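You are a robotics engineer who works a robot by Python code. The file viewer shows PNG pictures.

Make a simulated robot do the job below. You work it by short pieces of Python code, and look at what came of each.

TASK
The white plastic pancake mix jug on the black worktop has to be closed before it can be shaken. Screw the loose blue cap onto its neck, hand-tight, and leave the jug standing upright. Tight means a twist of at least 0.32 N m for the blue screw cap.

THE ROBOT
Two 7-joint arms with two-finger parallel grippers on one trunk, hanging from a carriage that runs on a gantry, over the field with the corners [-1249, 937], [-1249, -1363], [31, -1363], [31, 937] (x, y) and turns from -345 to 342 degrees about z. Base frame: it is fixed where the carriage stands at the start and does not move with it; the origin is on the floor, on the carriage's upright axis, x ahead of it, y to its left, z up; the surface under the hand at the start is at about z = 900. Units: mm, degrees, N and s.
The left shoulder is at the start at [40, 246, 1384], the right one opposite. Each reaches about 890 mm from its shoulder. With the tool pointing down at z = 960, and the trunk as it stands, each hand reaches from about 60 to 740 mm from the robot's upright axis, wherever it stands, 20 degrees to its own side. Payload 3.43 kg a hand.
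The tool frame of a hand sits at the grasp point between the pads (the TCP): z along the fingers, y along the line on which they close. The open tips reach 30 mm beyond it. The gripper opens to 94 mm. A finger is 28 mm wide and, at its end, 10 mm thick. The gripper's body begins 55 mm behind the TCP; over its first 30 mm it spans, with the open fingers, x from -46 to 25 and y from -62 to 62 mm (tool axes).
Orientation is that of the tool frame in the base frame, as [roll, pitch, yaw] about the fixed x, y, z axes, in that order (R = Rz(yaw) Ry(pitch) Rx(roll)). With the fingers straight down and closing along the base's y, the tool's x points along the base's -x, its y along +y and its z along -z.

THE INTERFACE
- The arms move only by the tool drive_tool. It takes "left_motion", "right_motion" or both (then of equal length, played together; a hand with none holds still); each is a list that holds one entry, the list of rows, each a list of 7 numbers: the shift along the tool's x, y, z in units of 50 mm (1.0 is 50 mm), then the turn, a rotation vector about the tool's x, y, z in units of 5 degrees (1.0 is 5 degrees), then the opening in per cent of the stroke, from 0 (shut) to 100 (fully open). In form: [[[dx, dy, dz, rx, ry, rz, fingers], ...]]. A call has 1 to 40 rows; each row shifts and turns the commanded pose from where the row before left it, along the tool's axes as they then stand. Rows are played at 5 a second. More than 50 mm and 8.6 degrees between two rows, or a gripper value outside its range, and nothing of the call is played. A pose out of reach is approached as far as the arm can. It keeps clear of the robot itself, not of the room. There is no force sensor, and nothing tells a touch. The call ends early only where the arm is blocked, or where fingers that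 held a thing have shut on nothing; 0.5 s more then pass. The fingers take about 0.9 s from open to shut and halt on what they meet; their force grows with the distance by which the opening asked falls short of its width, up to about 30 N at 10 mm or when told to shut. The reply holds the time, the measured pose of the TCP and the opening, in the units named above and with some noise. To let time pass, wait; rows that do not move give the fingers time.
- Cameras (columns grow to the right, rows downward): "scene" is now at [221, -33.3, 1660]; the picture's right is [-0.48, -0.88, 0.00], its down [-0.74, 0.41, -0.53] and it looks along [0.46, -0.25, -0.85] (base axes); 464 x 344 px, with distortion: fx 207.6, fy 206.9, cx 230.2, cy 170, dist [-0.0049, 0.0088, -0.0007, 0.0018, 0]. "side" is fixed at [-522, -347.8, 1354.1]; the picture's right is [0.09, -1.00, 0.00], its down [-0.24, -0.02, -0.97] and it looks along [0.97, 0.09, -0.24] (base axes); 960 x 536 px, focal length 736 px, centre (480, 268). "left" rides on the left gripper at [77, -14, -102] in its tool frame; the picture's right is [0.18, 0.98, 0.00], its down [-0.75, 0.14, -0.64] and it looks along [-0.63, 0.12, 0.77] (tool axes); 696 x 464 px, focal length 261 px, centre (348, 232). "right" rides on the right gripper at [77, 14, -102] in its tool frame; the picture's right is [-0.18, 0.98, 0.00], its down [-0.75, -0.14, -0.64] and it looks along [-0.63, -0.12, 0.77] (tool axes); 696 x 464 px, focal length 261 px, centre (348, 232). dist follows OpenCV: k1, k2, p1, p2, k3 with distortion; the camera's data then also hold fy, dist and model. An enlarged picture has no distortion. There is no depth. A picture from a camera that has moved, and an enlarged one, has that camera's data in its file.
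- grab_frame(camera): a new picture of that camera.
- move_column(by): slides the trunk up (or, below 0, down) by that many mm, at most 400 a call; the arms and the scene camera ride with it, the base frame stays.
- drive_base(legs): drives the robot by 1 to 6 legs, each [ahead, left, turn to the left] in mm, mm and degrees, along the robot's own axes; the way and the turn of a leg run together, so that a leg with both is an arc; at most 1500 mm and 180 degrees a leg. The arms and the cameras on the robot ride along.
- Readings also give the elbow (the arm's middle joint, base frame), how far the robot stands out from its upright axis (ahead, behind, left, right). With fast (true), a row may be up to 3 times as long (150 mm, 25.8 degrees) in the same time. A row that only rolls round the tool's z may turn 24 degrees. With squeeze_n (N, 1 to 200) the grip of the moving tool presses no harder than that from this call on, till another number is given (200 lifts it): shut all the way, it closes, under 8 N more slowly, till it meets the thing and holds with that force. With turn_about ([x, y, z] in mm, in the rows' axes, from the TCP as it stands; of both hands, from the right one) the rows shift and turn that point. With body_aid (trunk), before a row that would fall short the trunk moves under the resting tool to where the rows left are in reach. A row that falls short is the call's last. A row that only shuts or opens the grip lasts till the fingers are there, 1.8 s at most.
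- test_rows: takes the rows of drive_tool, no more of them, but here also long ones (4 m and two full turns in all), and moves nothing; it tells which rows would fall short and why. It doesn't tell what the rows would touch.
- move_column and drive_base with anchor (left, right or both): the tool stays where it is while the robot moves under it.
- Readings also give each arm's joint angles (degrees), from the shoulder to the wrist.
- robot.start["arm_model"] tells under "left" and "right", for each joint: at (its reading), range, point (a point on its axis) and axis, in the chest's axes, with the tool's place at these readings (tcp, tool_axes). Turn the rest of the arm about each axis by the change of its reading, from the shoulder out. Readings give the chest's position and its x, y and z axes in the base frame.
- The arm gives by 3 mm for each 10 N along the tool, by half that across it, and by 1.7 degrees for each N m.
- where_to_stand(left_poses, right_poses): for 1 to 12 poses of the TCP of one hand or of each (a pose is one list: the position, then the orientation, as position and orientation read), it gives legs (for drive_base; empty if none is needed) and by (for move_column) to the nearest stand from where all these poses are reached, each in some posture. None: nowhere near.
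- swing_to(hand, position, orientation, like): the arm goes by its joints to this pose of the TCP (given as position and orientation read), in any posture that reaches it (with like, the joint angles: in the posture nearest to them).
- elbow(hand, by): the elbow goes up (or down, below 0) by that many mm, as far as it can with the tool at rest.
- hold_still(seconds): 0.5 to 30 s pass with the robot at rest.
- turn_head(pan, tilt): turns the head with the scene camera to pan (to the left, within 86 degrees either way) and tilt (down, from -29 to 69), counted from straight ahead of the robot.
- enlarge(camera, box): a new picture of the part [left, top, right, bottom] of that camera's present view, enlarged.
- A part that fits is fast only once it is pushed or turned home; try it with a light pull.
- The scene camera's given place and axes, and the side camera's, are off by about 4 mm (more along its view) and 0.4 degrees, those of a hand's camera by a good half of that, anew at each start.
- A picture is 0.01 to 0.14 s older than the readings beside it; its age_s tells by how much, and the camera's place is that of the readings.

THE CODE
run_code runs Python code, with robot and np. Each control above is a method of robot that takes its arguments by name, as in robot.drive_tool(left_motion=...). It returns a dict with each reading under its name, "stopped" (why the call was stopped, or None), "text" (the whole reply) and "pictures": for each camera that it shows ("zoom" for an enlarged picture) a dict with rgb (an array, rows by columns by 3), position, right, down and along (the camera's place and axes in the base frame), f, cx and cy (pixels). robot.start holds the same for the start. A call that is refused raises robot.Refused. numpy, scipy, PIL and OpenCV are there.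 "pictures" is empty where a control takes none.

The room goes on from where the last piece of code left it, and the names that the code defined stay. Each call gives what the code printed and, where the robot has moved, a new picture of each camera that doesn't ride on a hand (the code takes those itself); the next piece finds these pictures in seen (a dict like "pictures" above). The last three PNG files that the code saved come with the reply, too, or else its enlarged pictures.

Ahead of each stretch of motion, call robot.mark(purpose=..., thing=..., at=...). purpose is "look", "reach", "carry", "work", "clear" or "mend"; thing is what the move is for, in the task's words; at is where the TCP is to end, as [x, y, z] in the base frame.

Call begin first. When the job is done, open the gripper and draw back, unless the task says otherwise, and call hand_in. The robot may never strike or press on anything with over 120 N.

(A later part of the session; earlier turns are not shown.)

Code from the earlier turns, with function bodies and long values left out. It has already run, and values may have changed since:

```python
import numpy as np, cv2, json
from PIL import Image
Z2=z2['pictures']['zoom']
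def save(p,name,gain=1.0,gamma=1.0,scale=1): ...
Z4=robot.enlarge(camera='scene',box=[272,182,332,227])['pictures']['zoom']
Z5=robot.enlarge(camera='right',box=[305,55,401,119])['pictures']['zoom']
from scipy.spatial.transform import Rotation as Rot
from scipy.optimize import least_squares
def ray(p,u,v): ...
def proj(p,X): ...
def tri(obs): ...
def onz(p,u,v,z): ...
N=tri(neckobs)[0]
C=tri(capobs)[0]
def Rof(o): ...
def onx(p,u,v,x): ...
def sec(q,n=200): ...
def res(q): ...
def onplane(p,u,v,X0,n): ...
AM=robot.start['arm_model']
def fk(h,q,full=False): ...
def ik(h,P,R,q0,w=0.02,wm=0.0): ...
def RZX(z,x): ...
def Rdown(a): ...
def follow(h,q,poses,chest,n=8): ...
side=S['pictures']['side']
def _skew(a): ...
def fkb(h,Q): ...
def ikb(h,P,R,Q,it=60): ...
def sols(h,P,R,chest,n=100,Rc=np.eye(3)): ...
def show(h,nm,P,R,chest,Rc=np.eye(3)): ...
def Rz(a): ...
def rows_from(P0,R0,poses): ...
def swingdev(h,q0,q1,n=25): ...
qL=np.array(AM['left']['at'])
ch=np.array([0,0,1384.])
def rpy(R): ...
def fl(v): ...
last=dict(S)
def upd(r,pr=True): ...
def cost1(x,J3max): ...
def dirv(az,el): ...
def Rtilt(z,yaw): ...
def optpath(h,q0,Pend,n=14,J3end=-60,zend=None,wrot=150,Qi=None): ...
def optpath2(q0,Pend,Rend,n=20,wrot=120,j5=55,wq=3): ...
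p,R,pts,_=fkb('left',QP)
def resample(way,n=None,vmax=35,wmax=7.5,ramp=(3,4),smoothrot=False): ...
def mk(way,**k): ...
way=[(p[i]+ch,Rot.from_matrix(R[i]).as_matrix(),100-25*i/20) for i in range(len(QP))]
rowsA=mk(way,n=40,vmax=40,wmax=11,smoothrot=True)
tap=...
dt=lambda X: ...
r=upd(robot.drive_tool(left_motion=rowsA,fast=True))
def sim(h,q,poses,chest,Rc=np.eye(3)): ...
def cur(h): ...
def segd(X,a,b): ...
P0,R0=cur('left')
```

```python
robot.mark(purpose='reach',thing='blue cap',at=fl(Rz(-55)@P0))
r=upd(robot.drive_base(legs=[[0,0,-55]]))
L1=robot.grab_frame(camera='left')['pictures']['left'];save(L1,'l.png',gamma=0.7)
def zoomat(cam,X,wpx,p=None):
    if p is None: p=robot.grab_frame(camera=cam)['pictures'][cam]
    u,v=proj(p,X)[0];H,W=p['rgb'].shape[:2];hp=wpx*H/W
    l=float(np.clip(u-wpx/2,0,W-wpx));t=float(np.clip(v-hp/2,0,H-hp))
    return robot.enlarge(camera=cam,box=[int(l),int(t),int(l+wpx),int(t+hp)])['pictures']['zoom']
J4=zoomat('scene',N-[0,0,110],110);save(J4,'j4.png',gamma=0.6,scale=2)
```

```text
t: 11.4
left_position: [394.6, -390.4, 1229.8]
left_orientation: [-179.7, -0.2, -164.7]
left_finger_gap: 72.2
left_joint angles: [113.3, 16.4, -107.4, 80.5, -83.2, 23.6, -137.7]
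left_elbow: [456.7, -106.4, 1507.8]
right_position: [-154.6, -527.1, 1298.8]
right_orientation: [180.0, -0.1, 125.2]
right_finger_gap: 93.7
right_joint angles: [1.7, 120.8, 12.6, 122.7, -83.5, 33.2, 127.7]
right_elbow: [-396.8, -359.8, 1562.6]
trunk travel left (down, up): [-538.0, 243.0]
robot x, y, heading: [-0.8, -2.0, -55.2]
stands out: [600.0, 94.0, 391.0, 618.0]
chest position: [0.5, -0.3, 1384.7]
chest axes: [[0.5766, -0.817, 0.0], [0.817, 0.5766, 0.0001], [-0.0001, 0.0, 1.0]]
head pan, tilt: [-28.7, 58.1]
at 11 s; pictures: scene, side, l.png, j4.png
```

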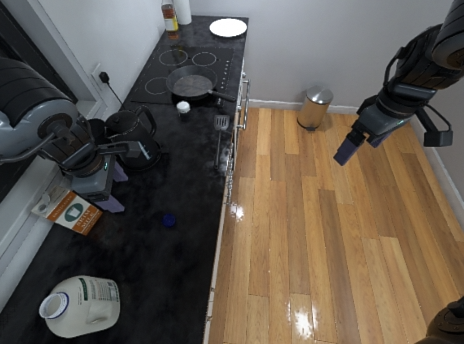

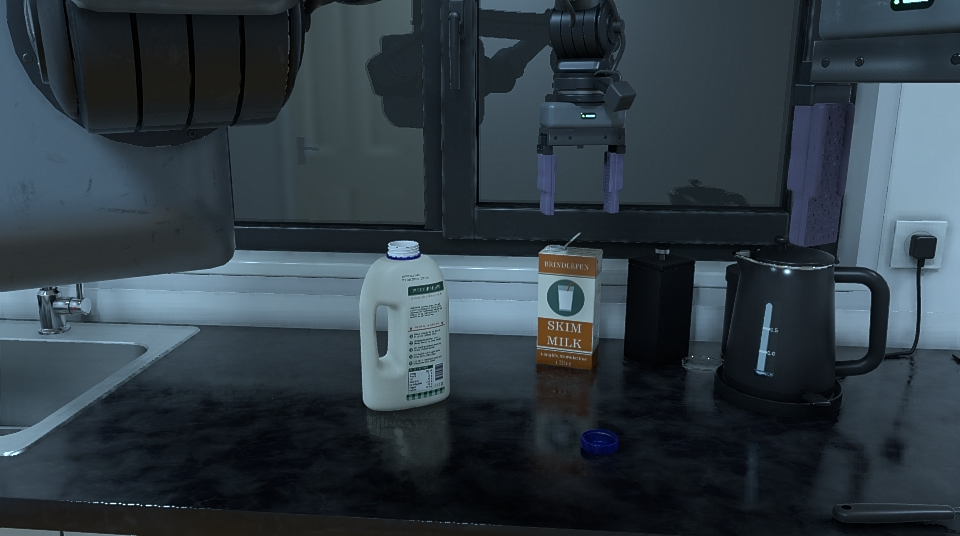

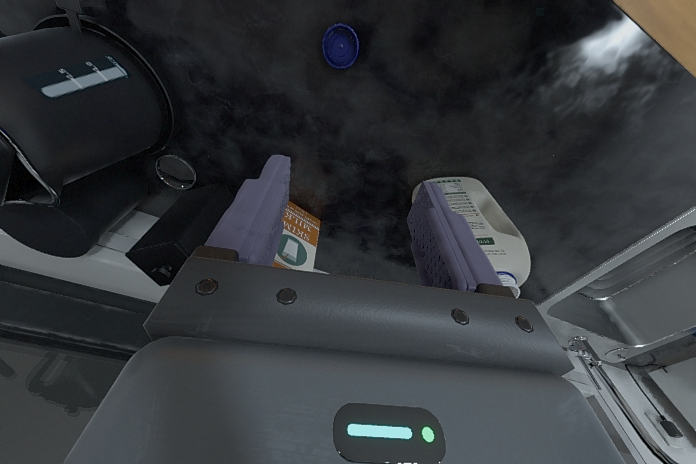

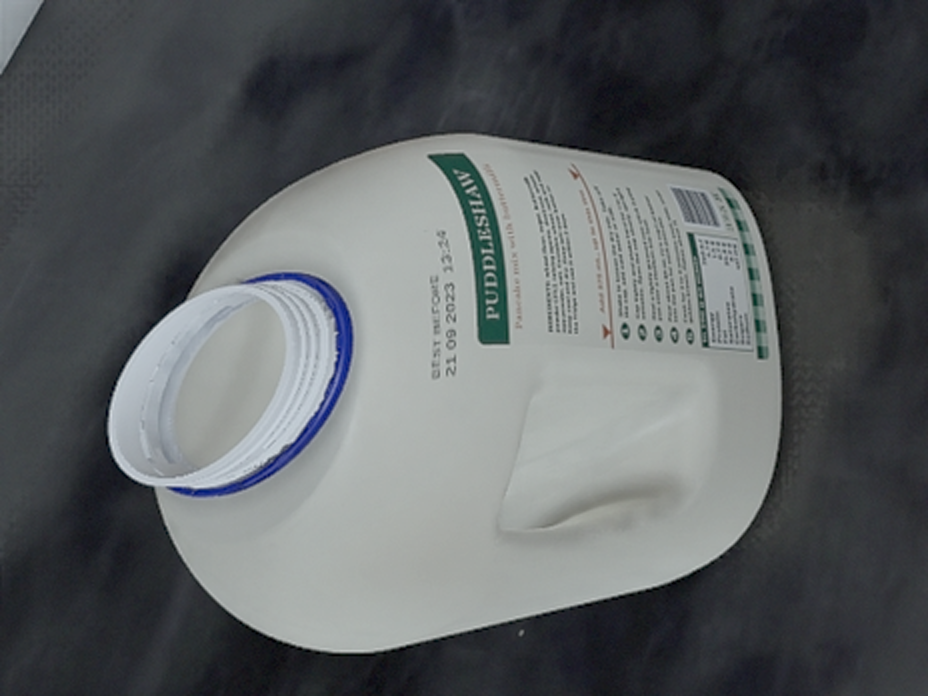

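```python
def bluemask(p,thr=1.55,dmin=6):
    a=cv2.GaussianBlur(p['rgb'].astype(np.float32),(0,0),1.0)
    m=((a[...,2]>thr*a[...,1])&(a[...,2]>thr*a[...,0])&(a[...,2]-a[...,1]>dmin)).astype(np.uint8)
    m=cv2.morphologyEx(m,cv2.MORPH_OPEN,np.ones((3,3),np.uint8));m=cv2.morphologyEx(m,cv2.MORPH_CLOSE,np.ones((7,7),np.uint8))
    cs,_=cv2.findContours(m,cv2.RETR_EXTERNAL,cv2.CHAIN_APPROX_NONE)
    return max(cs,key=cv2.contourArea)[:,0].astype(float)
def circ(c,r,n=(0,0,1),k=120):
    n=np.array(n,float);n/=np.linalg.norm(n);a=np.cross(n,[1,0,0] if abs(n[0])<.9 else [0,1,0]);a/=np.linalg.norm(a);b=np.cross(n,a)
    t=np.linspace(0,2*np.pi,k,endpoint=False)[:,None];return np.array(c)+r*(np.cos(t)*a+np.sin(t)*b)
def overlay(p,curves,name,gamma=0.6,scale=1):
    a=((p['rgb']/255.)**gamma*255).astype(np.uint8)
    a=cv2.resize(a,None,fx=scale,fy=scale,interpolation=cv2.INTER_CUBIC).copy()
    cols=[(255,0,0),(0,255,0),(255,255,0),(255,0,255),(0,255,255)]
    for i,c in enumerate(curves):
        for u,v in proj(p,c)*scale-0.5:
            if abs(u)<1e4 and abs(v)<1e4: cv2.circle(a,(int(round(u)),int(round(v))),1,cols[i%5],-1)
    if name: Image.fromarray(a).save(name)
    return a
D=np.stack([np.cos(np.linspace(0,2*np.pi,48,endpoint=False)),np.sin(np.linspace(0,2*np.pi,48,endpoint=False))])
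C1=zoomat('left',C,116);C2=zoomat('scene',C,78)
views=[Z2,Z5,Z4,C1,C2];sup=[((bluemask(v)+.5)@D).max(0) for v in views]
def rr(x,idx):
    X=np.vstack([circ([x[0],x[1],x[2]],x[3]),circ([x[0],x[1],x[2]+x[4]],x[3])])
    return np.concatenate([((proj(views[i],X)@D).max(0)-sup[i])*((X[0]-views[i]['position'])@views[i]['along'])/views[i]['f'] for i in idx])
f=least_squares(rr,[357,-424,900,24,13],args=(range(5),));print(f.x,f.fun.std())
for i in range(5):
    g=least_squares(lambda y:rr([y[0],y[1],900,y[2],y[3]],[i]),[357,-424,24,13],loss='soft_l1',f_scale=.2);print(i,g.x,g.fun.std())
cc=[circ(f.x[:3],f.x[3]),circ(f.x[:3]+[0,0,f.x[4]],f.x[3])]
overlay(C1,cc,'a.png');overlay(Z2,cc,'b.png');
```

```text
[ 358.   -424.01  884.87   23.55   34.79] 3.497423351464775
0 [ 336.27 -427.85   29.2    26.77] 1.9982446846266888
1 [ 358.74 -424.68   24.07   18.91] 0.1259789317838808
2 [ 354.96 -421.06   24.13   22.77] 0.9055861004119773
3 [ 359.02 -419.59   25.1     1.66] 0.10288107773226629
4 [ 356.43 -419.9    24.84   13.15] 0.16390650362175607
at 11 s; pictures: a.png, b.png
```

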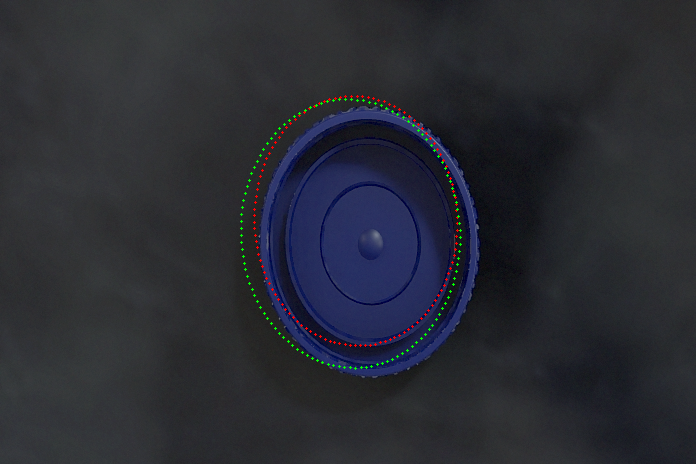

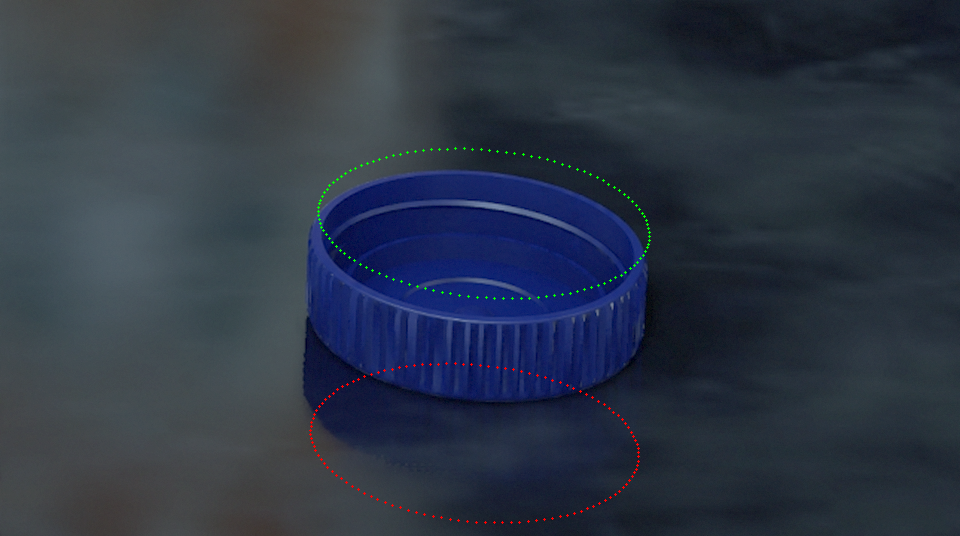

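```python
P0,R0=cur('left');RP=Rdown(-160)
T=np.array([358,-422,968.])
rows=mk([(P0,R0,75),(T+[4,4,110],RP,75),(T,RP,75)],vmax=40)
print(robot.test_rows(left_motion=rows)['text'])
robot.mark(purpose='reach',thing='blue cap',at=fl(T))
r=upd(robot.drive_tool(left_motion=rows))
L2=robot.grab_frame(camera='left')['pictures']['left']
C3=zoomat('left',C+[0,0,10],260,L2);C4=zoomat('side',C+[0,0,25],200,side)
def fingers(h,gap=None,PR=None):
    P,R=cur(h) if PR is None else PR;g=(last[h+'_finger_gap'] if gap is None else gap)/2;o=[]
    for s in (-1,1):
        o+=[[x,s*g,30] for x in np.linspace(-14,14,15)]+[[x,s*g,z] for x in (-14,14) for z in np.linspace(0,30,16)]
        o+=[[x,s*(g+10),30] for x in np.linspace(-14,14,15)]+[[x,s*(g+10),z] for x in (-14,14) for z in np.linspace(0,30,16)]
    return np.array(o)@R.T+P
cc=[circ([358,-422,900],24),circ([358,-422,913],24),fingers('left')]
overlay(C3,cc,'a.png',scale=1.5);overlay(C4,cc,'b.png');
```

```text
11 rows; max 36.0 mm 1.1 deg
every row is in reach
t: 14.0
left_position: [357.6, -422.1, 967.6]
left_orientation: [179.8, 0.0, -160.0]
left_finger_gap: 72.2
left_joint angles: [89.2, 3.4, -121.5, 65.0, -60.7, 12.2, -130.3]
left_elbow: [417.5, -172.5, 1363.6]
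right_position: [-154.9, -527.2, 1298.9]
right_orientation: [180.0, -0.1, 125.2]
right_finger_gap: 93.7
right_joint angles: [1.7, 120.8, 12.7, 122.7, -83.5, 33.2, 127.6]
right_elbow: [-396.8, -359.8, 1562.6]
left joints allow a turn about the tool's z of: [60.0, -320.0]
trunk travel left (down, up): [-538.0, 243.0]
robot x, y, heading: [-0.8, -2.0, -55.2]
stands out: [605.0, 94.0, 322.0, 618.0]
chest position: [0.4, -0.4, 1384.3]
chest axes: [[0.5764, -0.8172, 0.0001], [0.8172, 0.5764, 0.0], [0.0, 0.0001, 1.0]]
head pan, tilt: [-28.7, 58.1]
at 14 s; pictures: scene, side, a.png, b.png
```

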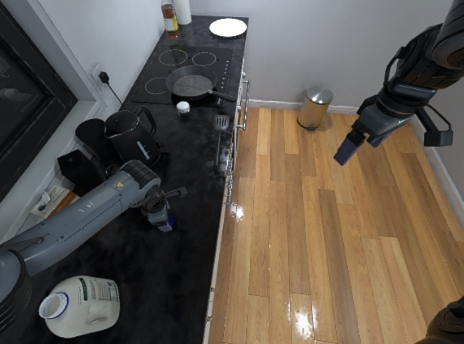

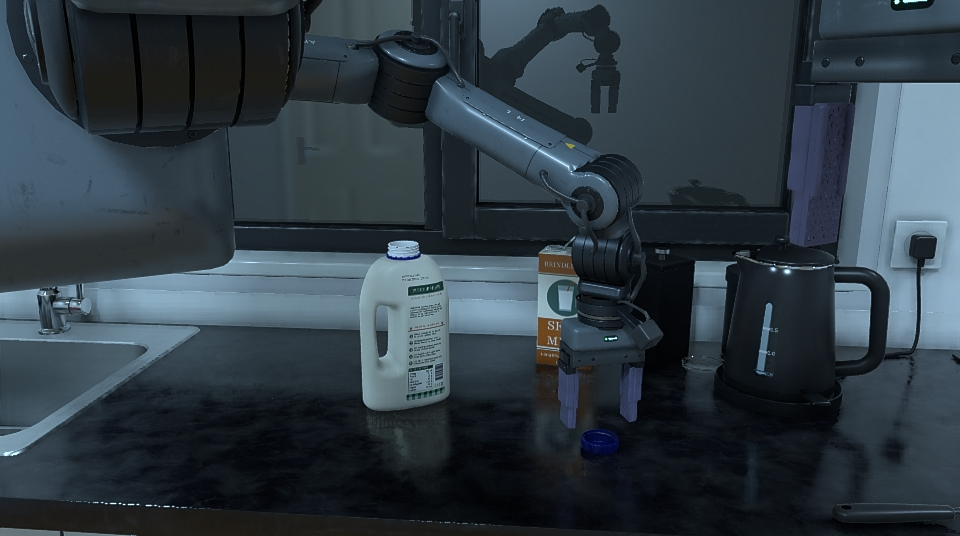

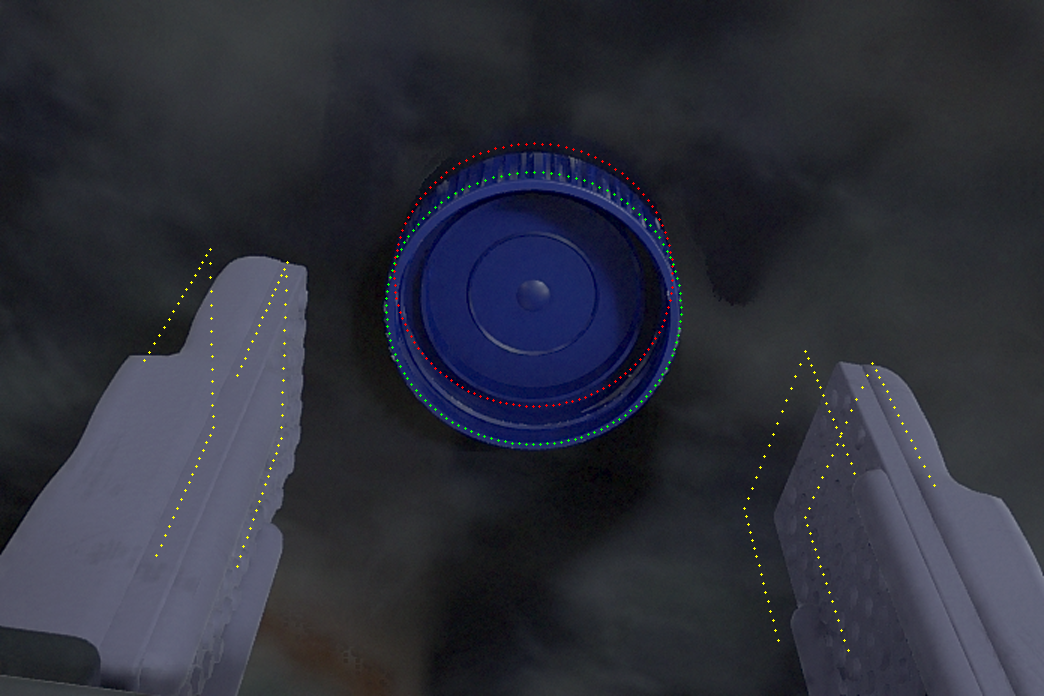

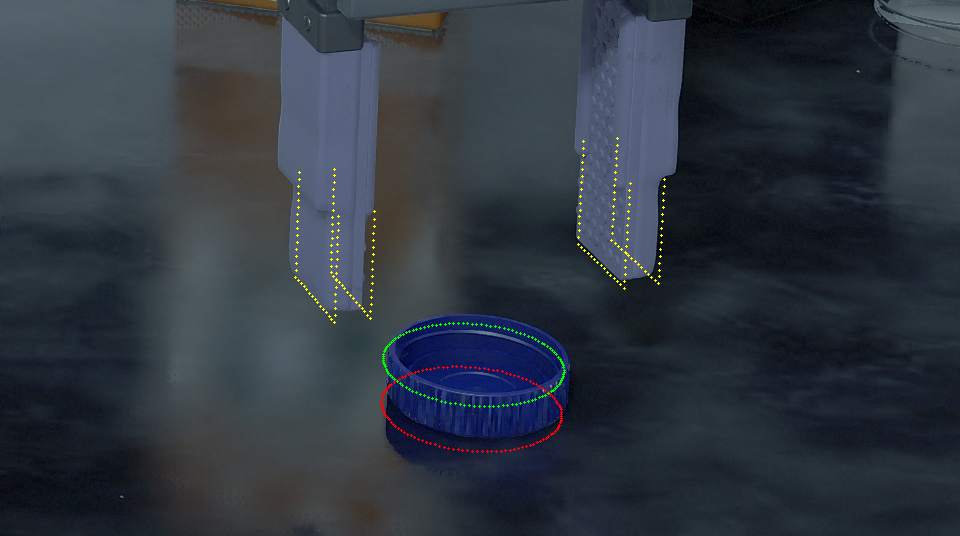

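```python
CAL_L=[(C3,C4,cur('left'),last['left_finger_gap'])]
P0,R0=cur('left');P0=(P0+T)/2
T=np.array([359.3,-425,932.3])
rows=mk([(P0,RP,75),(T,RP,68)],n=5,ramp=(1,3))
rows[0]+= [[0,0,0,0,0,0,0.]]
robot.mark(purpose='reach',thing='blue cap',at=fl(T))
r=upd(robot.drive_tool(left_motion=rows,squeeze_n=18))
L3=robot.grab_frame(camera='left')['pictures']['left']
C5=zoomat('left',C,260,L3);C6=zoomat('side',C+[0,0,10],160,side)
cc=[circ([359.3,-425,900],24),circ([359.3,-425,913],24),fingers('left')]
overlay(C5,cc,'a.png',scale=1.5);overlay(C6,cc,'b.png');
```

```text
5 rows; max 11.9 mm 0.0 deg
t: 16.6
left_position: [360.9, -424.3, 933.6]
left_orientation: [-179.9, -0.1, -160.0]
left_finger_gap: 48.0
left_joint angles: [85.3, 1.5, -123.5, 59.8, -57.8, 11.9, -132.1]
left_elbow: [404.3, -174.5, 1339.9]
right_position: [-154.9, -527.1, 1298.9]
right_orientation: [180.0, -0.1, 125.2]
right_finger_gap: 93.7
right_joint angles: [1.7, 120.8, 12.7, 122.7, -83.5, 33.2, 127.6]
right_elbow: [-396.7, -366.5, 1563.5]
left joints allow a turn about the tool's z of: [50.0, -330.0]
trunk travel left (down, up): [-538.0, 243.0]
robot x, y, heading: [-0.8, -2.0, -55.2]
stands out: [608.0, 94.0, 318.0, 618.0]
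chest position: [0.4, -0.3, 1384.3]
chest axes: [[0.5763, -0.8172, 0.0], [0.8172, 0.5763, 0.0], [0.0, 0.0, 1.0]]
head pan, tilt: [-28.7, 58.1]
at 17 s; pictures: scene, side, a.png, b.png
```

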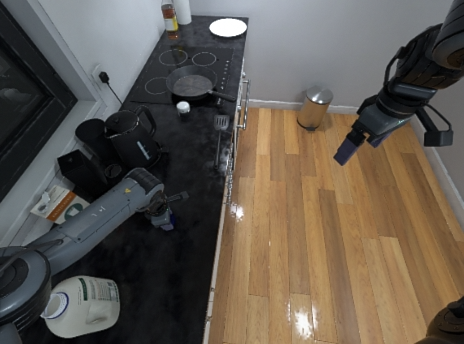

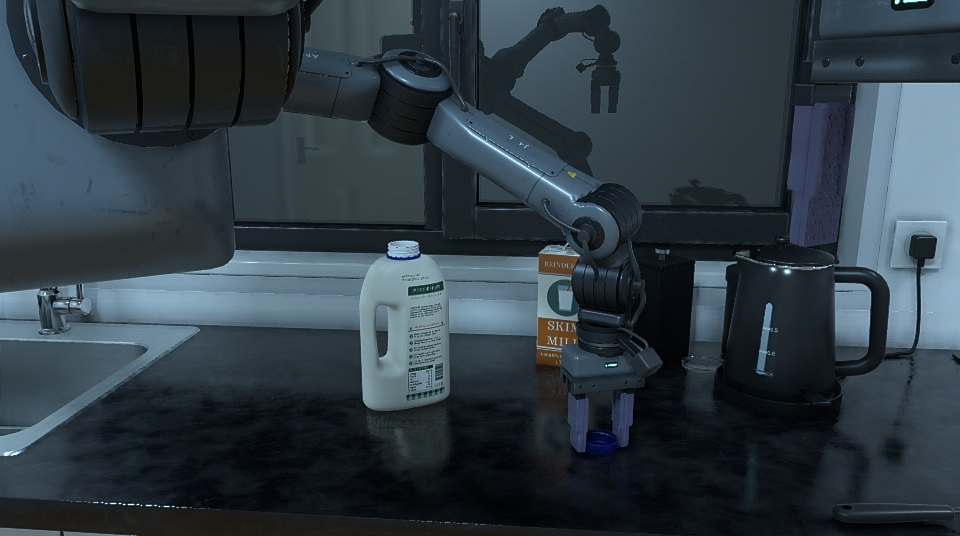

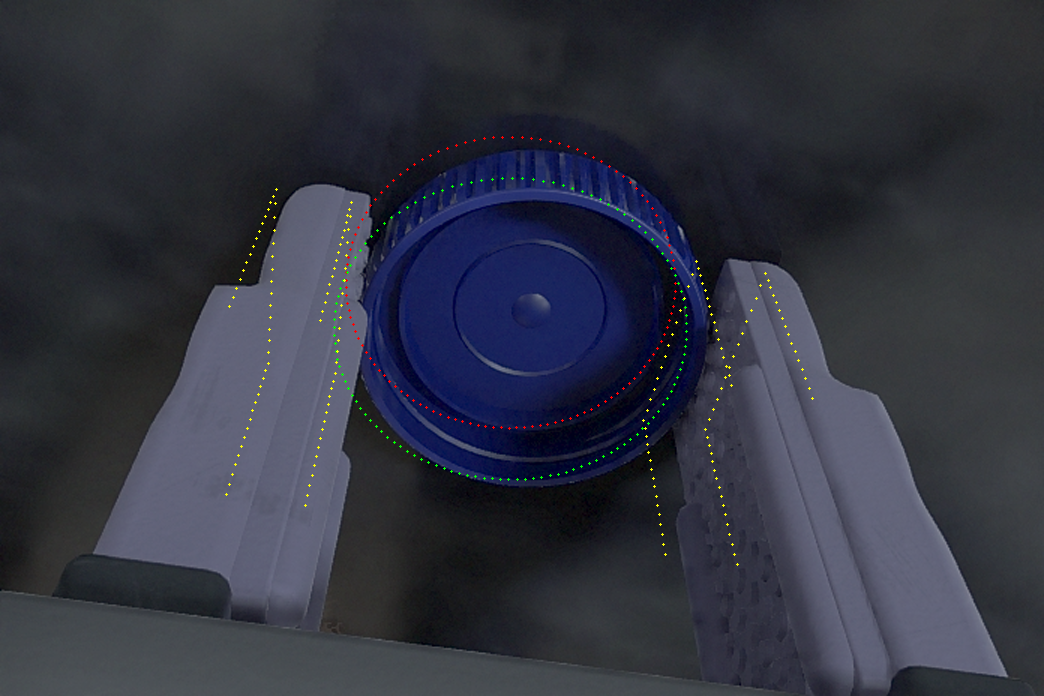

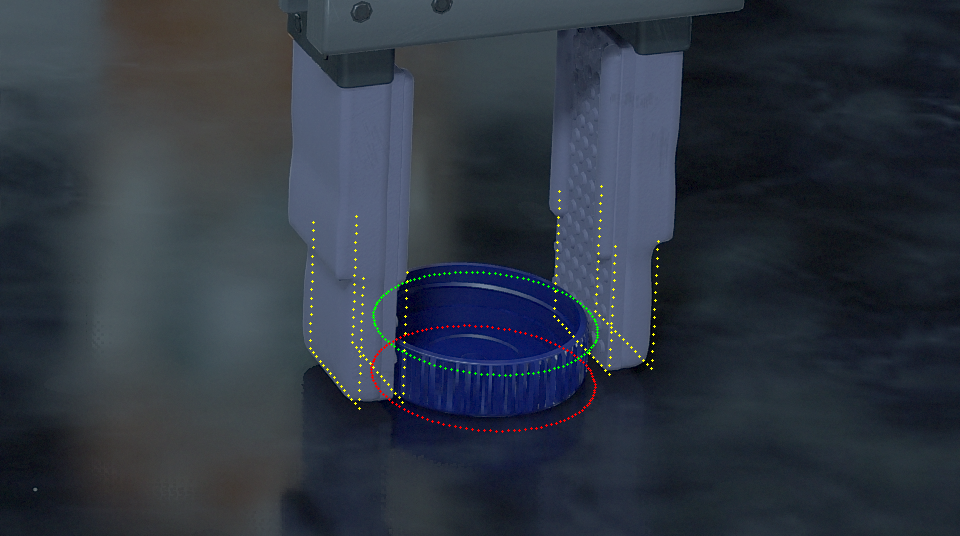

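```python
CAL_L.append((C5,C6,cur('left'),last['left_finger_gap']))
Rc=np.array(last['chest axes']).T;Rc=Rot.from_matrix(Rc).as_matrix();cp=np.array(last['chest position'])
W=lambda P:Rc@(np.array(P,float)-[0,0,cp[2]])+cp
PL0,RL0=cur('left');PR0,RR0=cur('right')
Hc=np.array([410,0,1265.])
RLh=Rc@RZX([0,-1,0],[0,0,1]);RRh=Rc@RZX([0,1,0],[1,0,0])
PLh=W(Hc+[0,27,0]);PRh=W(Hc-[0,72,0])
def mixR(A,B,s): return A@Rot.from_rotvec(s*Rot.from_matrix(A.T@B).as_rotvec()).as_matrix()
wayL=[(PL0,RL0,0),(PL0+[0,0,40],RL0,0),((PL0+PLh)/2+[15,25,30],mixR(RL0,RLh,.45),0),(PLh,RLh,0)]
o=sim('left',last['left_joint angles'],resample(wayL),cp,Rc)
for q,pt,e in o[::2]+[o[-1]]: print(q.round(0),pt[3].round(0),pt[5].round(0),round(e,1),round(min(segd(N,pt[3],pt[4]),segd(N,pt[4],pt[5]),segd(N,pt[5],pt[6]))))
qLh=o[-1][0]
Q,mg,pts=sols('right',PRh,RRh,cp,n=300,Rc=Rc)
cands={}
for j3 in (-10,-30,-50,-70,-90,-110):
    i=np.argmin(abs(Q[:,2]-j3)+(Q[:,1]>90)*500);q1=Q[i]
    QQ=np.linspace(last['right_joint angles'],q1,13);p,R,_,_=fkb('right',QQ)
    wr=[(Rc@p[k]+cp,Rot.from_matrix(Rc@R[k]).as_matrix(),100-25*k/12) for k in range(13)]
    o=sim('right',last['right_joint angles'],resample(wr,smoothrot=True),cp,Rc)
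    o2=sim('right',o[-1][0],resample([(Hc-[0,72,0],Rc.T@RRh,0),([476,-150,1200],Rdown(190),0)]),cp)
    print(q1.round(0),'->',o[-1][0].round(0),o[-1][1][3].round(0),round(max(x[2] for x in o),1),'dev',round(swingdev('right',QQ[0],q1)[0]),'minz',round(p[:,2].min()+cp[2]),len(o),'| neck',o2[-1][0].round(0),round(max(x[2] for x in o2),1),len(o2))
    cands[j3]=wr
```

```text
[  86.    2. -123.   61.  -58.   12. -132.] [ 408. -175. 1344.] [ 361. -424. 1130.] 0.0 208
[  91.    6. -120.   68.  -60.   13. -130.] [ 429. -163. 1373.] [ 368. -419. 1174.] 0.0 227
[  94.   22. -111.   86.  -56.   14. -127.] [ 495.  -97. 1394.] [ 401. -371. 1226.] 0.0 223
[  93.   38. -104.  101.  -50.   17. -124.] [ 539.  -20. 1393.] [ 422. -311. 1261.] 0.0 206
[  90.   48.  -99.  109.  -41.   21. -121.] [ 557.   38. 1380.] [ 437. -272. 1279.] 0.0 188
[  85.   55.  -93.  115.  -30.   25. -117.] [ 563.   81. 1362.] [ 442. -243. 1284.] 0.0 176
[  77.   59.  -89.  120.  -17.   27. -112.] [ 562.  109. 1341.] [ 434. -221. 1278.] 0.0 161
[  71.   60.  -87.  122.   -6.   27. -109.] [ 559.  118. 1324.] [ 420. -212. 1269.] 0.0 145
[  69.   60.  -87.  123.   -2.   27. -109.] [ 558.  118. 1317.] [ 414. -210. 1265.] 0.0 139
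[  69.   60.  -87.  123.   -2.   27. -109.] [ 558.  118. 1317.] [ 414. -210. 1265.] 0.0 139
[ 20.  35. -10. 120. -63.  25. -37.] -> [ 27.  52. -29. 122. -39.  31. -30.] [-315. -426. 1200.] 0.0 dev 85 minz 1201 30 | neck [ 111.   31. -103.  104.  -84.   17.  151.] 0.2 27
[ 28.  53. -30. 122. -38.  31. -30.] -> [ 27.  51. -27. 122. -41.  30. -31.] [-312. -424. 1195.] 0.0 dev 81 minz 1208 30 | neck [ 111.   31. -103.  104.  -84.   17.  151.] 0.2 27
[ 41.  61. -50. 123. -21.  33. -25.] -> [ 30.  55. -34. 122. -34.  31. -29.] [-321. -433. 1215.] 0.0 dev 80 minz 1213 30 | neck [ 111.   31. -103.  104.  -84.   17.  151.] 0.6 27
[ 56.  66. -70. 123. -10.  33. -21.] -> [ 34.  57. -39. 122. -29.  32. -27.] [-327. -440. 1232.] 0.0 dev 80 minz 1216 30 | neck [ 111.   31. -103.  104.  -84.   17.  151.] 0.6 27
[ 72.  67. -90. 123.   0.  34. -18.] -> [ 37.  60. -45. 123. -25.  32. -26.] [-331. -445. 1247.] 0.0 dev 81 minz 1217 29 | neck [ 111.   31. -103.  104.  -84.   17.  151.] 0.3 27
[  89.   65. -111.  123.   10.   33.  -15.] -> [ 40.  61. -49. 123. -22.  33. -25.] [-333. -449. 1257.] 0.0 dev 83 minz 1219 29 | neck [ 111.   31. -103.  104.  -84.   17.  151.] 0.2 27
at 17 s; pictures: none, as the robot has not moved
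```

```python
Hc=np.array([410,0,1285.]);PLh=W(Hc+[0,27,0])
wayL=[(PL0,RL0,0),(PL0+[0,0,40],RL0,0),((PL0+PLh)/2+[10,20,30],mixR(RL0,RLh,.45),0),(PLh,RLh,0)]
rows=mk(wayL,vmax=38,wmax=8)
t=robot.test_rows(left_motion=rows)['text'];print(t)
assert 'every row' in t
robot.mark(purpose='carry',thing='blue cap',at=fl(PLh))
r=upd(robot.drive_tool(left_motion=rows))
assert r['stopped'] is None and r['left_finger_gap']>44
robot.mark(purpose='carry',thing='blue cap',at=[410,27,1285])
r=upd(robot.drive_base(legs=[[0,0,55]]))
L4=robot.grab_frame(camera='left')['pictures']['left']
P0,R0=cur('left');cc0=P0+R0@[0,0,27]
C7=zoomat('left',cc0,260,L4);C8=zoomat('scene',cc0,90)
cc=[circ(P0+R0@[0,0,33.5],24,R0[:,2]),circ(P0+R0@[0,0,20.5],24,R0[:,2]),fingers('left')]
overlay(C7,cc,'a.png',scale=1.5);overlay(C8,cc,'b.png',scale=2);
```

```text
16 rows; max 38.7 mm 7.9 deg
every row is in reach
t: 20.3
left_position: [257.7, -321.5, 1284.1]
left_orientation: [168.6, -89.7, -133.2]
left_finger_gap: 48.0
left_joint angles: [69.8, 60.2, -83.9, 124.0, -3.6, 26.1, -106.4]
left_elbow: [556.4, 118.0, 1321.6]
right_position: [-154.9, -527.2, 1298.9]
right_orientation: [180.0, -0.1, 125.2]
right_finger_gap: 93.7
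right_joint angles: [1.6, 120.7, 12.6, 122.8, -83.4, 33.0, 127.7]
right_elbow: [-400.9, -360.0, 1563.0]
left joints allow a turn about the tool's z of: [70.0, -280.0]
trunk travel left (down, up): [-538.0, 243.0]
robot x, y, heading: [-0.8, -2.0, -55.2]
stands out: [458.0, 94.0, 594.0, 619.0]
chest position: [-0.1, 0.5, 1386.5]
chest axes: [[0.5763, -0.8172, 0.0], [0.8172, 0.5763, 0.0], [0.0, 0.0, 1.0]]
head pan, tilt: [-28.7, 58.1]
t: 23.0
left_position: [410.2, 28.9, 1282.9]
left_orientation: [176.0, -89.6, -85.5]
left_finger_gap: 48.0
left_joint angles: [69.9, 60.2, -83.9, 124.0, -3.6, 26.1, -106.4]
left_elbow: [220.9, 527.5, 1321.3]
right_position: [343.5, -428.4, 1298.9]
right_orientation: [179.9, -0.1, -179.7]
right_finger_gap: 93.7
right_joint angles: [1.5, 120.8, 12.6, 122.7, -83.4, 33.1, 127.8]
right_elbow: [71.0, -532.6, 1565.7]
trunk travel left (down, up): [-539.0, 242.0]
robot x, y, heading: [-1.0, -0.8, 0.5]
stands out: [459.0, 94.0, 594.0, 618.0]
chest position: [-0.1, 0.8, 1386.5]
chest axes: [[1.0, 0.0056, 0.0], [-0.0056, 1.0, 0.0002], [0.0, -0.0002, 1.0]]
head pan, tilt: [-28.6, 58.1]
at 23 s; pictures: scene, side, a.png, b.png
```

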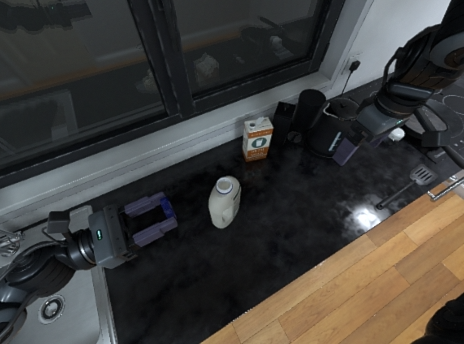

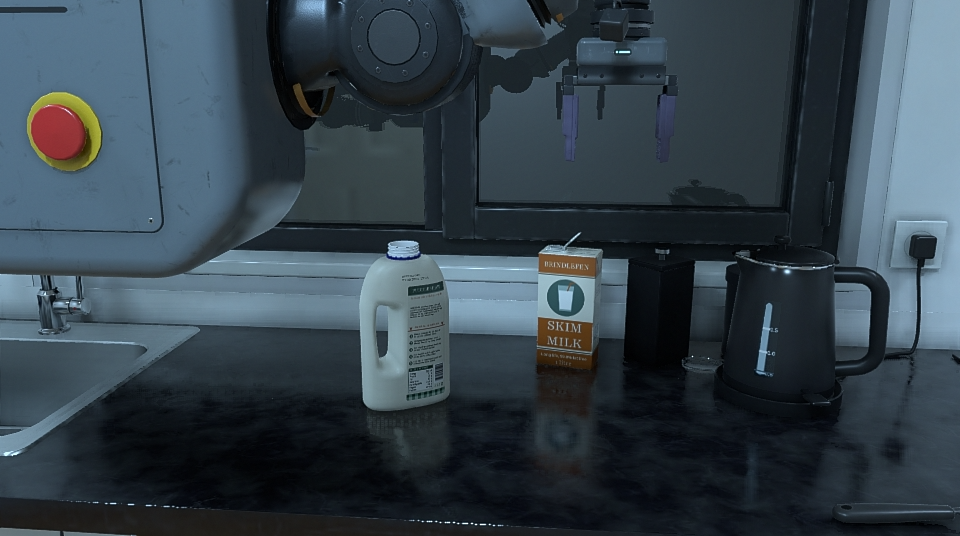

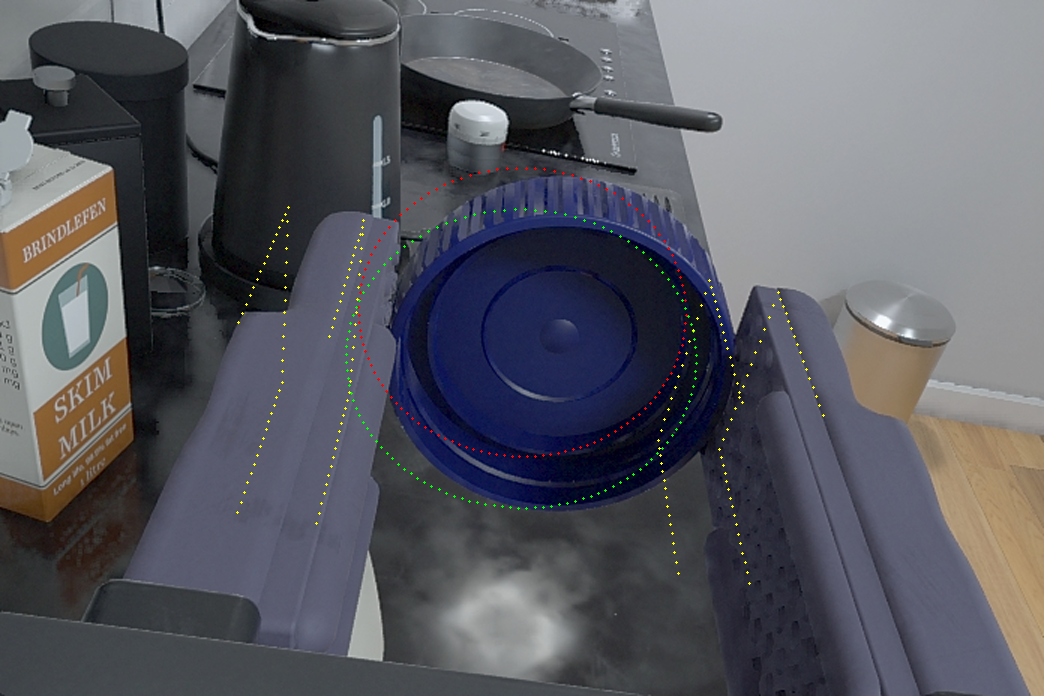

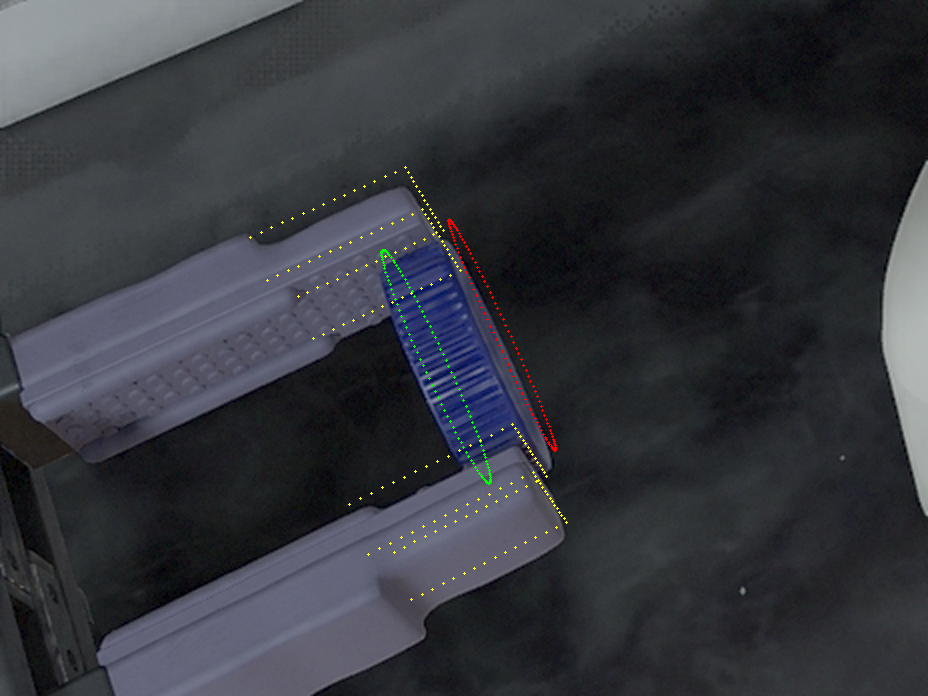

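```python
Rc=Rot.from_matrix(np.array(last['chest axes']).T).as_matrix();cp=np.array(last['chest position'])
PL0,RL0=cur('left');PR0,RR0=cur('right')
RRh=RZX(-RL0[:,2],-RL0[:,1]);print(RRh)
PRh=PL0+RL0@[0,0,85]
Q,mg,pts=sols('right',PRh,RRh,cp,n=300,Rc=Rc)
i=np.argmin(abs(Q[:,2]+70)+(Q[:,1]>90)*500);q1=Q[i]
QQ=np.linspace(last['right_joint angles'],q1,13);p,R,_,_=fkb('right',QQ)
wr=[(Rc@p[k]+cp,Rot.from_matrix(Rc@R[k]).as_matrix(),100-25*k/12) for k in range(13)]
wr[0]=(PR0,RR0,100);wr[-1]=(PRh,RRh,75)
for w in wr: print(w[0].round(0),w[1][:,2],round(np.linalg.norm(w[0]+w[1]@[0,0,30]-N)),round(min(np.linalg.norm(w[0]+w[1]@v-N) for v in ([0,55,30],[0,-55,30],[0,62,-55],[0,-62,-55],[100,14,-110]))))
rows=mk(wr,vmax=35,wmax=8.3,smoothrot=True)
t=robot.test_rows(right_motion=rows)['text'];print(t)
```

```text
[[ 1.   -0.   -0.01]
 [ 0.01  0.01  1.  ]
 [-0.   -1.    0.01]]
[ 344. -428. 1299.] [-0.  0. -1.] 335 291
[ 352. -419. 1279.] [ 0.05  0.14 -0.99] 313 278
[ 362. -405. 1260.] [ 0.1   0.27 -0.96] 286 262
[ 374. -384. 1244.] [ 0.14  0.41 -0.9 ] 255 243
[ 387. -358. 1232.] [ 0.18  0.53 -0.83] 221 221
[ 399. -327. 1224.] [ 0.21  0.64 -0.74] 184 189
[ 411. -292. 1222.] [ 0.22  0.74 -0.64] 148 148
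[ 420. -254. 1224.] [ 0.21  0.82 -0.53] 116 119
[ 427. -214. 1230.] [ 0.19  0.89 -0.41] 98 111
[ 430. -174. 1240.] [ 0.16  0.94 -0.3 ] 102 96
[ 428. -133. 1253.] [ 0.11  0.98 -0.19] 126 102
[ 422.  -94. 1267.] [ 0.06  0.99 -0.08] 162 104
[ 411.  -56. 1282.] [-0.01  1.    0.01] 201 111
27 rows; max 22.0 mm 8.2 deg
every row is in reach
at 23 s; pictures: scene, side
```

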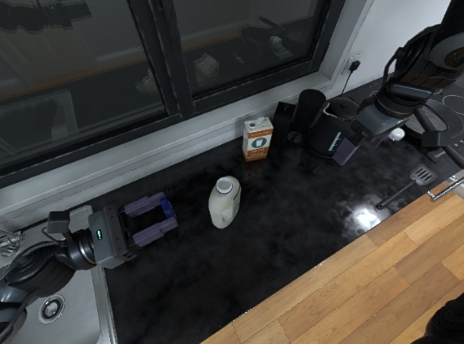

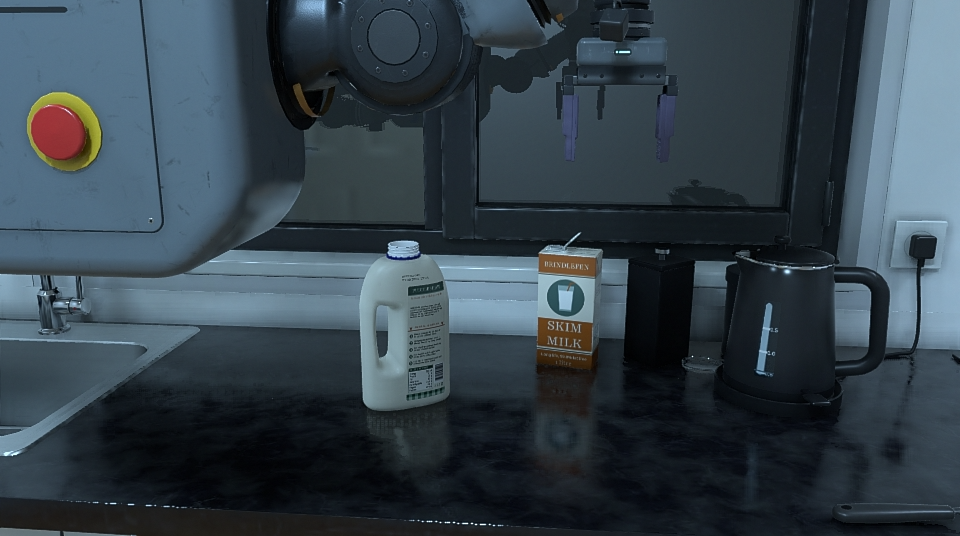

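```python
wr2=[(w[0]+[0,0,0.6*((PR0[2]+(PRh[2]-PR0[2])*k/12)-w[0][2])],w[1],w[2]) for k,w in enumerate(wr)]
rows=mk(wr2,vmax=35,wmax=8.3,smoothrot=True)
o=sim('right',last['right_joint angles'],resample(wr2,smoothrot=True),cp,Rc);print(o[-1][0],max(x[2] for x in o))
t=robot.test_rows(right_motion=rows)['text'];print(t)
assert 'every row' in t and o[-1][0][1]<90
robot.mark(purpose='reach',thing='blue cap',at=fl(PRh))
r=upd(robot.drive_tool(right_motion=rows))
def look_ho():
    P0,R0=cur('left');c=P0+R0@[0,0,35]
    A=zoomat('left',c,260);B=zoomat('right',c,260);Cc=zoomat('scene',c,80)
    cc=[circ(P0+R0@[0,0,33.5],24,R0[:,2]),circ(P0+R0@[0,0,20.5],24,R0[:,2]),fingers('left'),fingers('right')]
    overlay(A,cc,'a.png',scale=1.5);overlay(B,cc,'b.png',scale=1.5);overlay(Cc,cc,'c.png',scale=2)
    return A,B,Cc,dict(last)
HO1=look_ho()
```

```text
27 rows; max 20.9 mm 8.2 deg
[ 34.26  54.34 -37.1  122.93 -31.94  29.72 -25.71] 0.006819927868942583
every row is in reach
t: 28.8
left_position: [409.8, 26.8, 1282.5]
left_orientation: [176.2, -89.8, -85.7]
left_finger_gap: 48.0
left_joint angles: [69.9, 60.2, -83.9, 124.0, -3.6, 26.1, -106.4]
left_elbow: [222.1, 523.7, 1322.9]
right_position: [409.9, -57.4, 1282.8]
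right_orientation: [-89.6, 0.0, 0.5]
right_finger_gap: 70.1
right_joint angles: [-60.6, 130.9, 28.1, 122.8, 41.1, 28.2, -3.1]
right_elbow: [256.0, -491.0, 1475.4]
right joints allow a turn about the tool's z of: [170.0, -170.0]
trunk travel left (down, up): [-539.0, 242.0]
robot x, y, heading: [-1.0, -0.8, 0.4]
stands out: [514.0, 94.0, 594.0, 577.0]
chest position: [-0.1, 0.5, 1386.4]
chest axes: [[1.0, 0.0043, 0.0], [-0.0043, 1.0, 0.0], [0.0, 0.0, 1.0]]
head pan, tilt: [-28.7, 58.1]
at 29 s; pictures: scene, side, a.png, b.png, c.png
```

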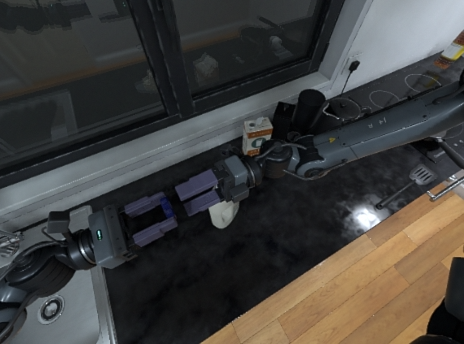

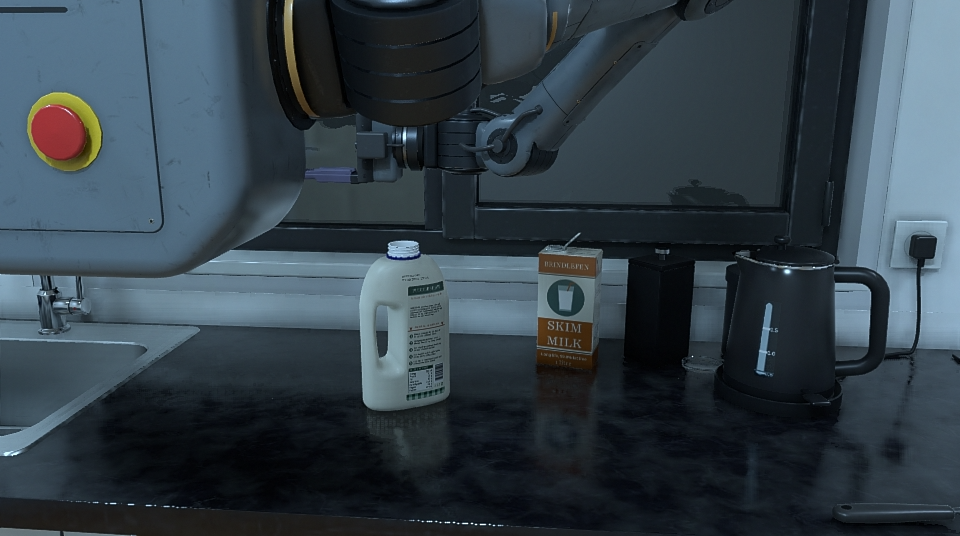

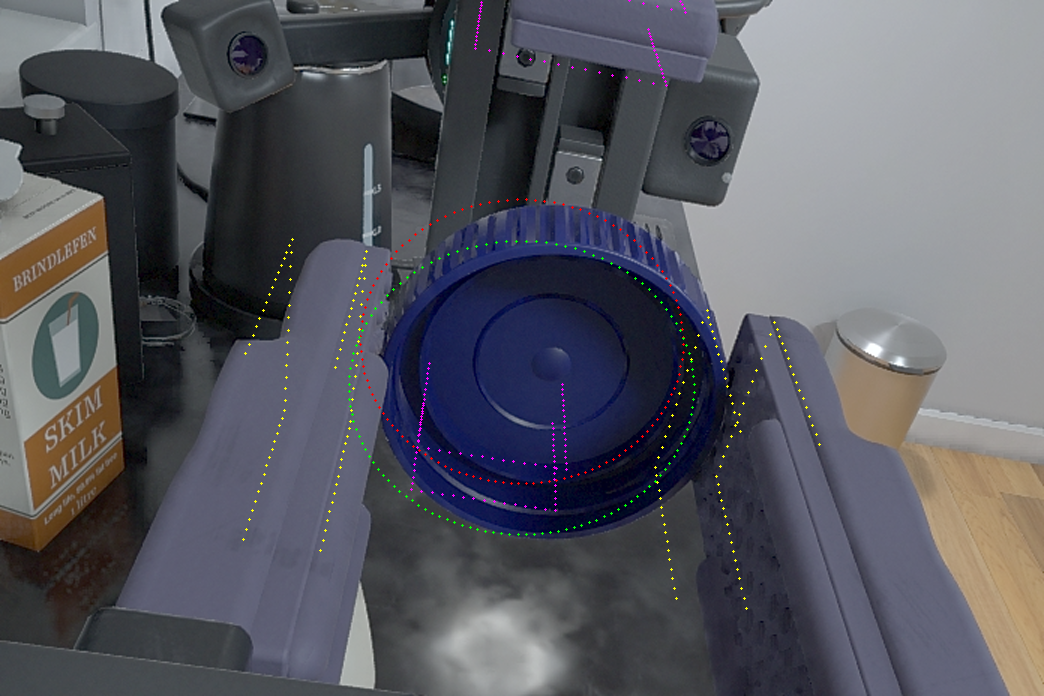

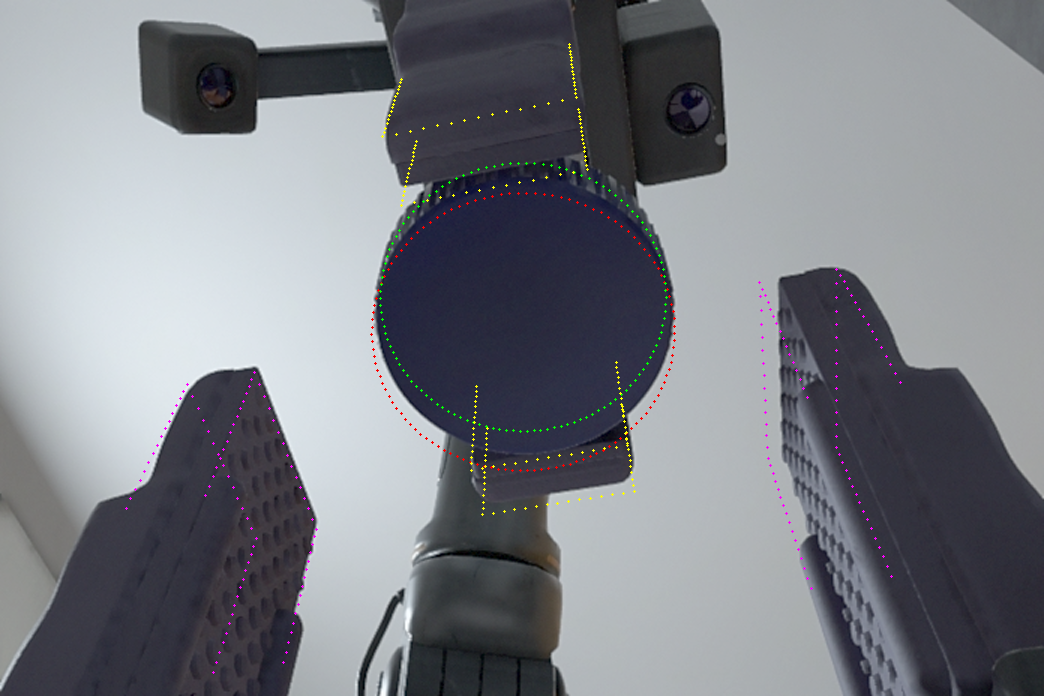

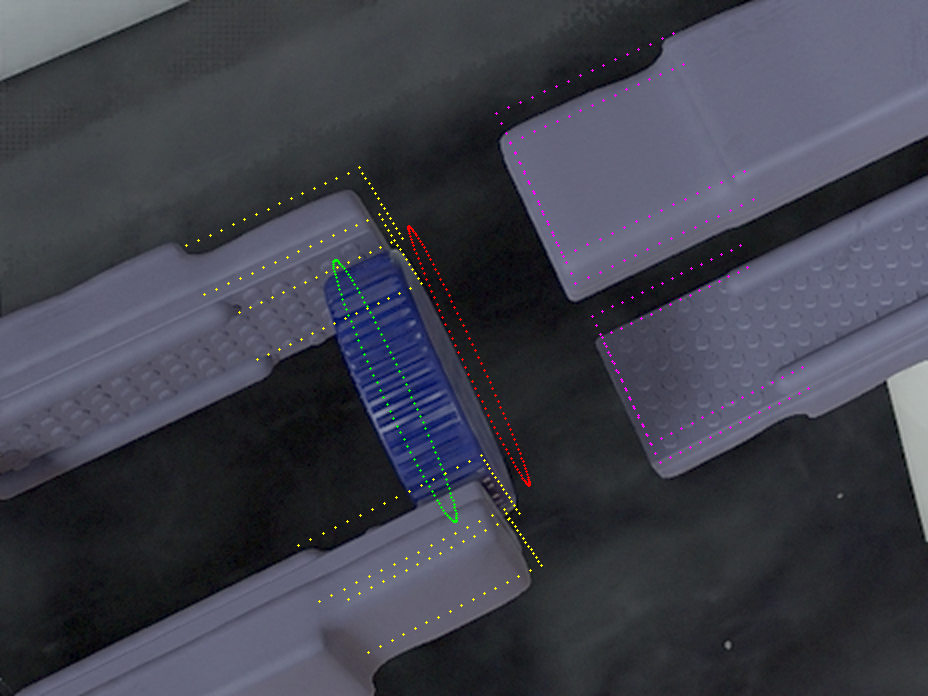

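```python
PR0,RR0=cur('right')
T=PR0+RR0@[0.6,-0.8,34.4]
rows=mk([(PR0,RR0,75),(T,RR0,68)],n=5,ramp=(1,3))
print(robot.test_rows(right_motion=rows)['text'])
o=sim('right',last['right_joint angles'],resample([(PR0,RR0,75),(T,RR0,68)]),cp,Rc);q0=o[-1][0];print(q0)
for zt in (1200,1230):
    Q,mg,pts=sols('right',[476,-150,zt],Rdown(190),cp,n=300,Rc=Rc);q1=Q[0];print(q1,mg[0],Q[:,1].max())
    dv,sk,p,pts=swingdev('right',q0,q1,11);print(dv,sk);print((p+cp).round(0).T)
```

```text
5 rows; max 11.5 mm 0.0 deg
every row is in reach
[-63.4  135.61  31.65 122.35  41.76  23.17  -2.89]
[ 126.43   26.45 -125.28  107.33  -63.95   25.68  157.02] 20.045458987599837 32.05684829105911
174.42291407254345 32.552800898531245
[[ 410.  474.  500.  503.  503.  505.  498.  474.  449.  446.  475.]
 [ -25. -142. -250. -313. -314. -257. -169.  -89.  -51.  -73. -153.]
 [1284. 1280. 1280. 1262. 1230. 1205. 1193. 1187. 1175. 1167. 1200.]]
[ 131.15   25.62 -126.55  107.08  -63.61   30.16  156.91] 20.391747558022672 31.428250040546192
166.13181038661557 36.80052758202143
[[ 410.  473.  499.  502.  503.  506.  498.  473.  448.  447.  475.]
 [ -25. -143. -250. -312. -310. -250. -162.  -82.  -46.  -72. -153.]
 [1284. 1283. 1286. 1271. 1243. 1222. 1214. 1211. 1199. 1193. 1230.]]
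at 29 s; pictures: scene, side
```

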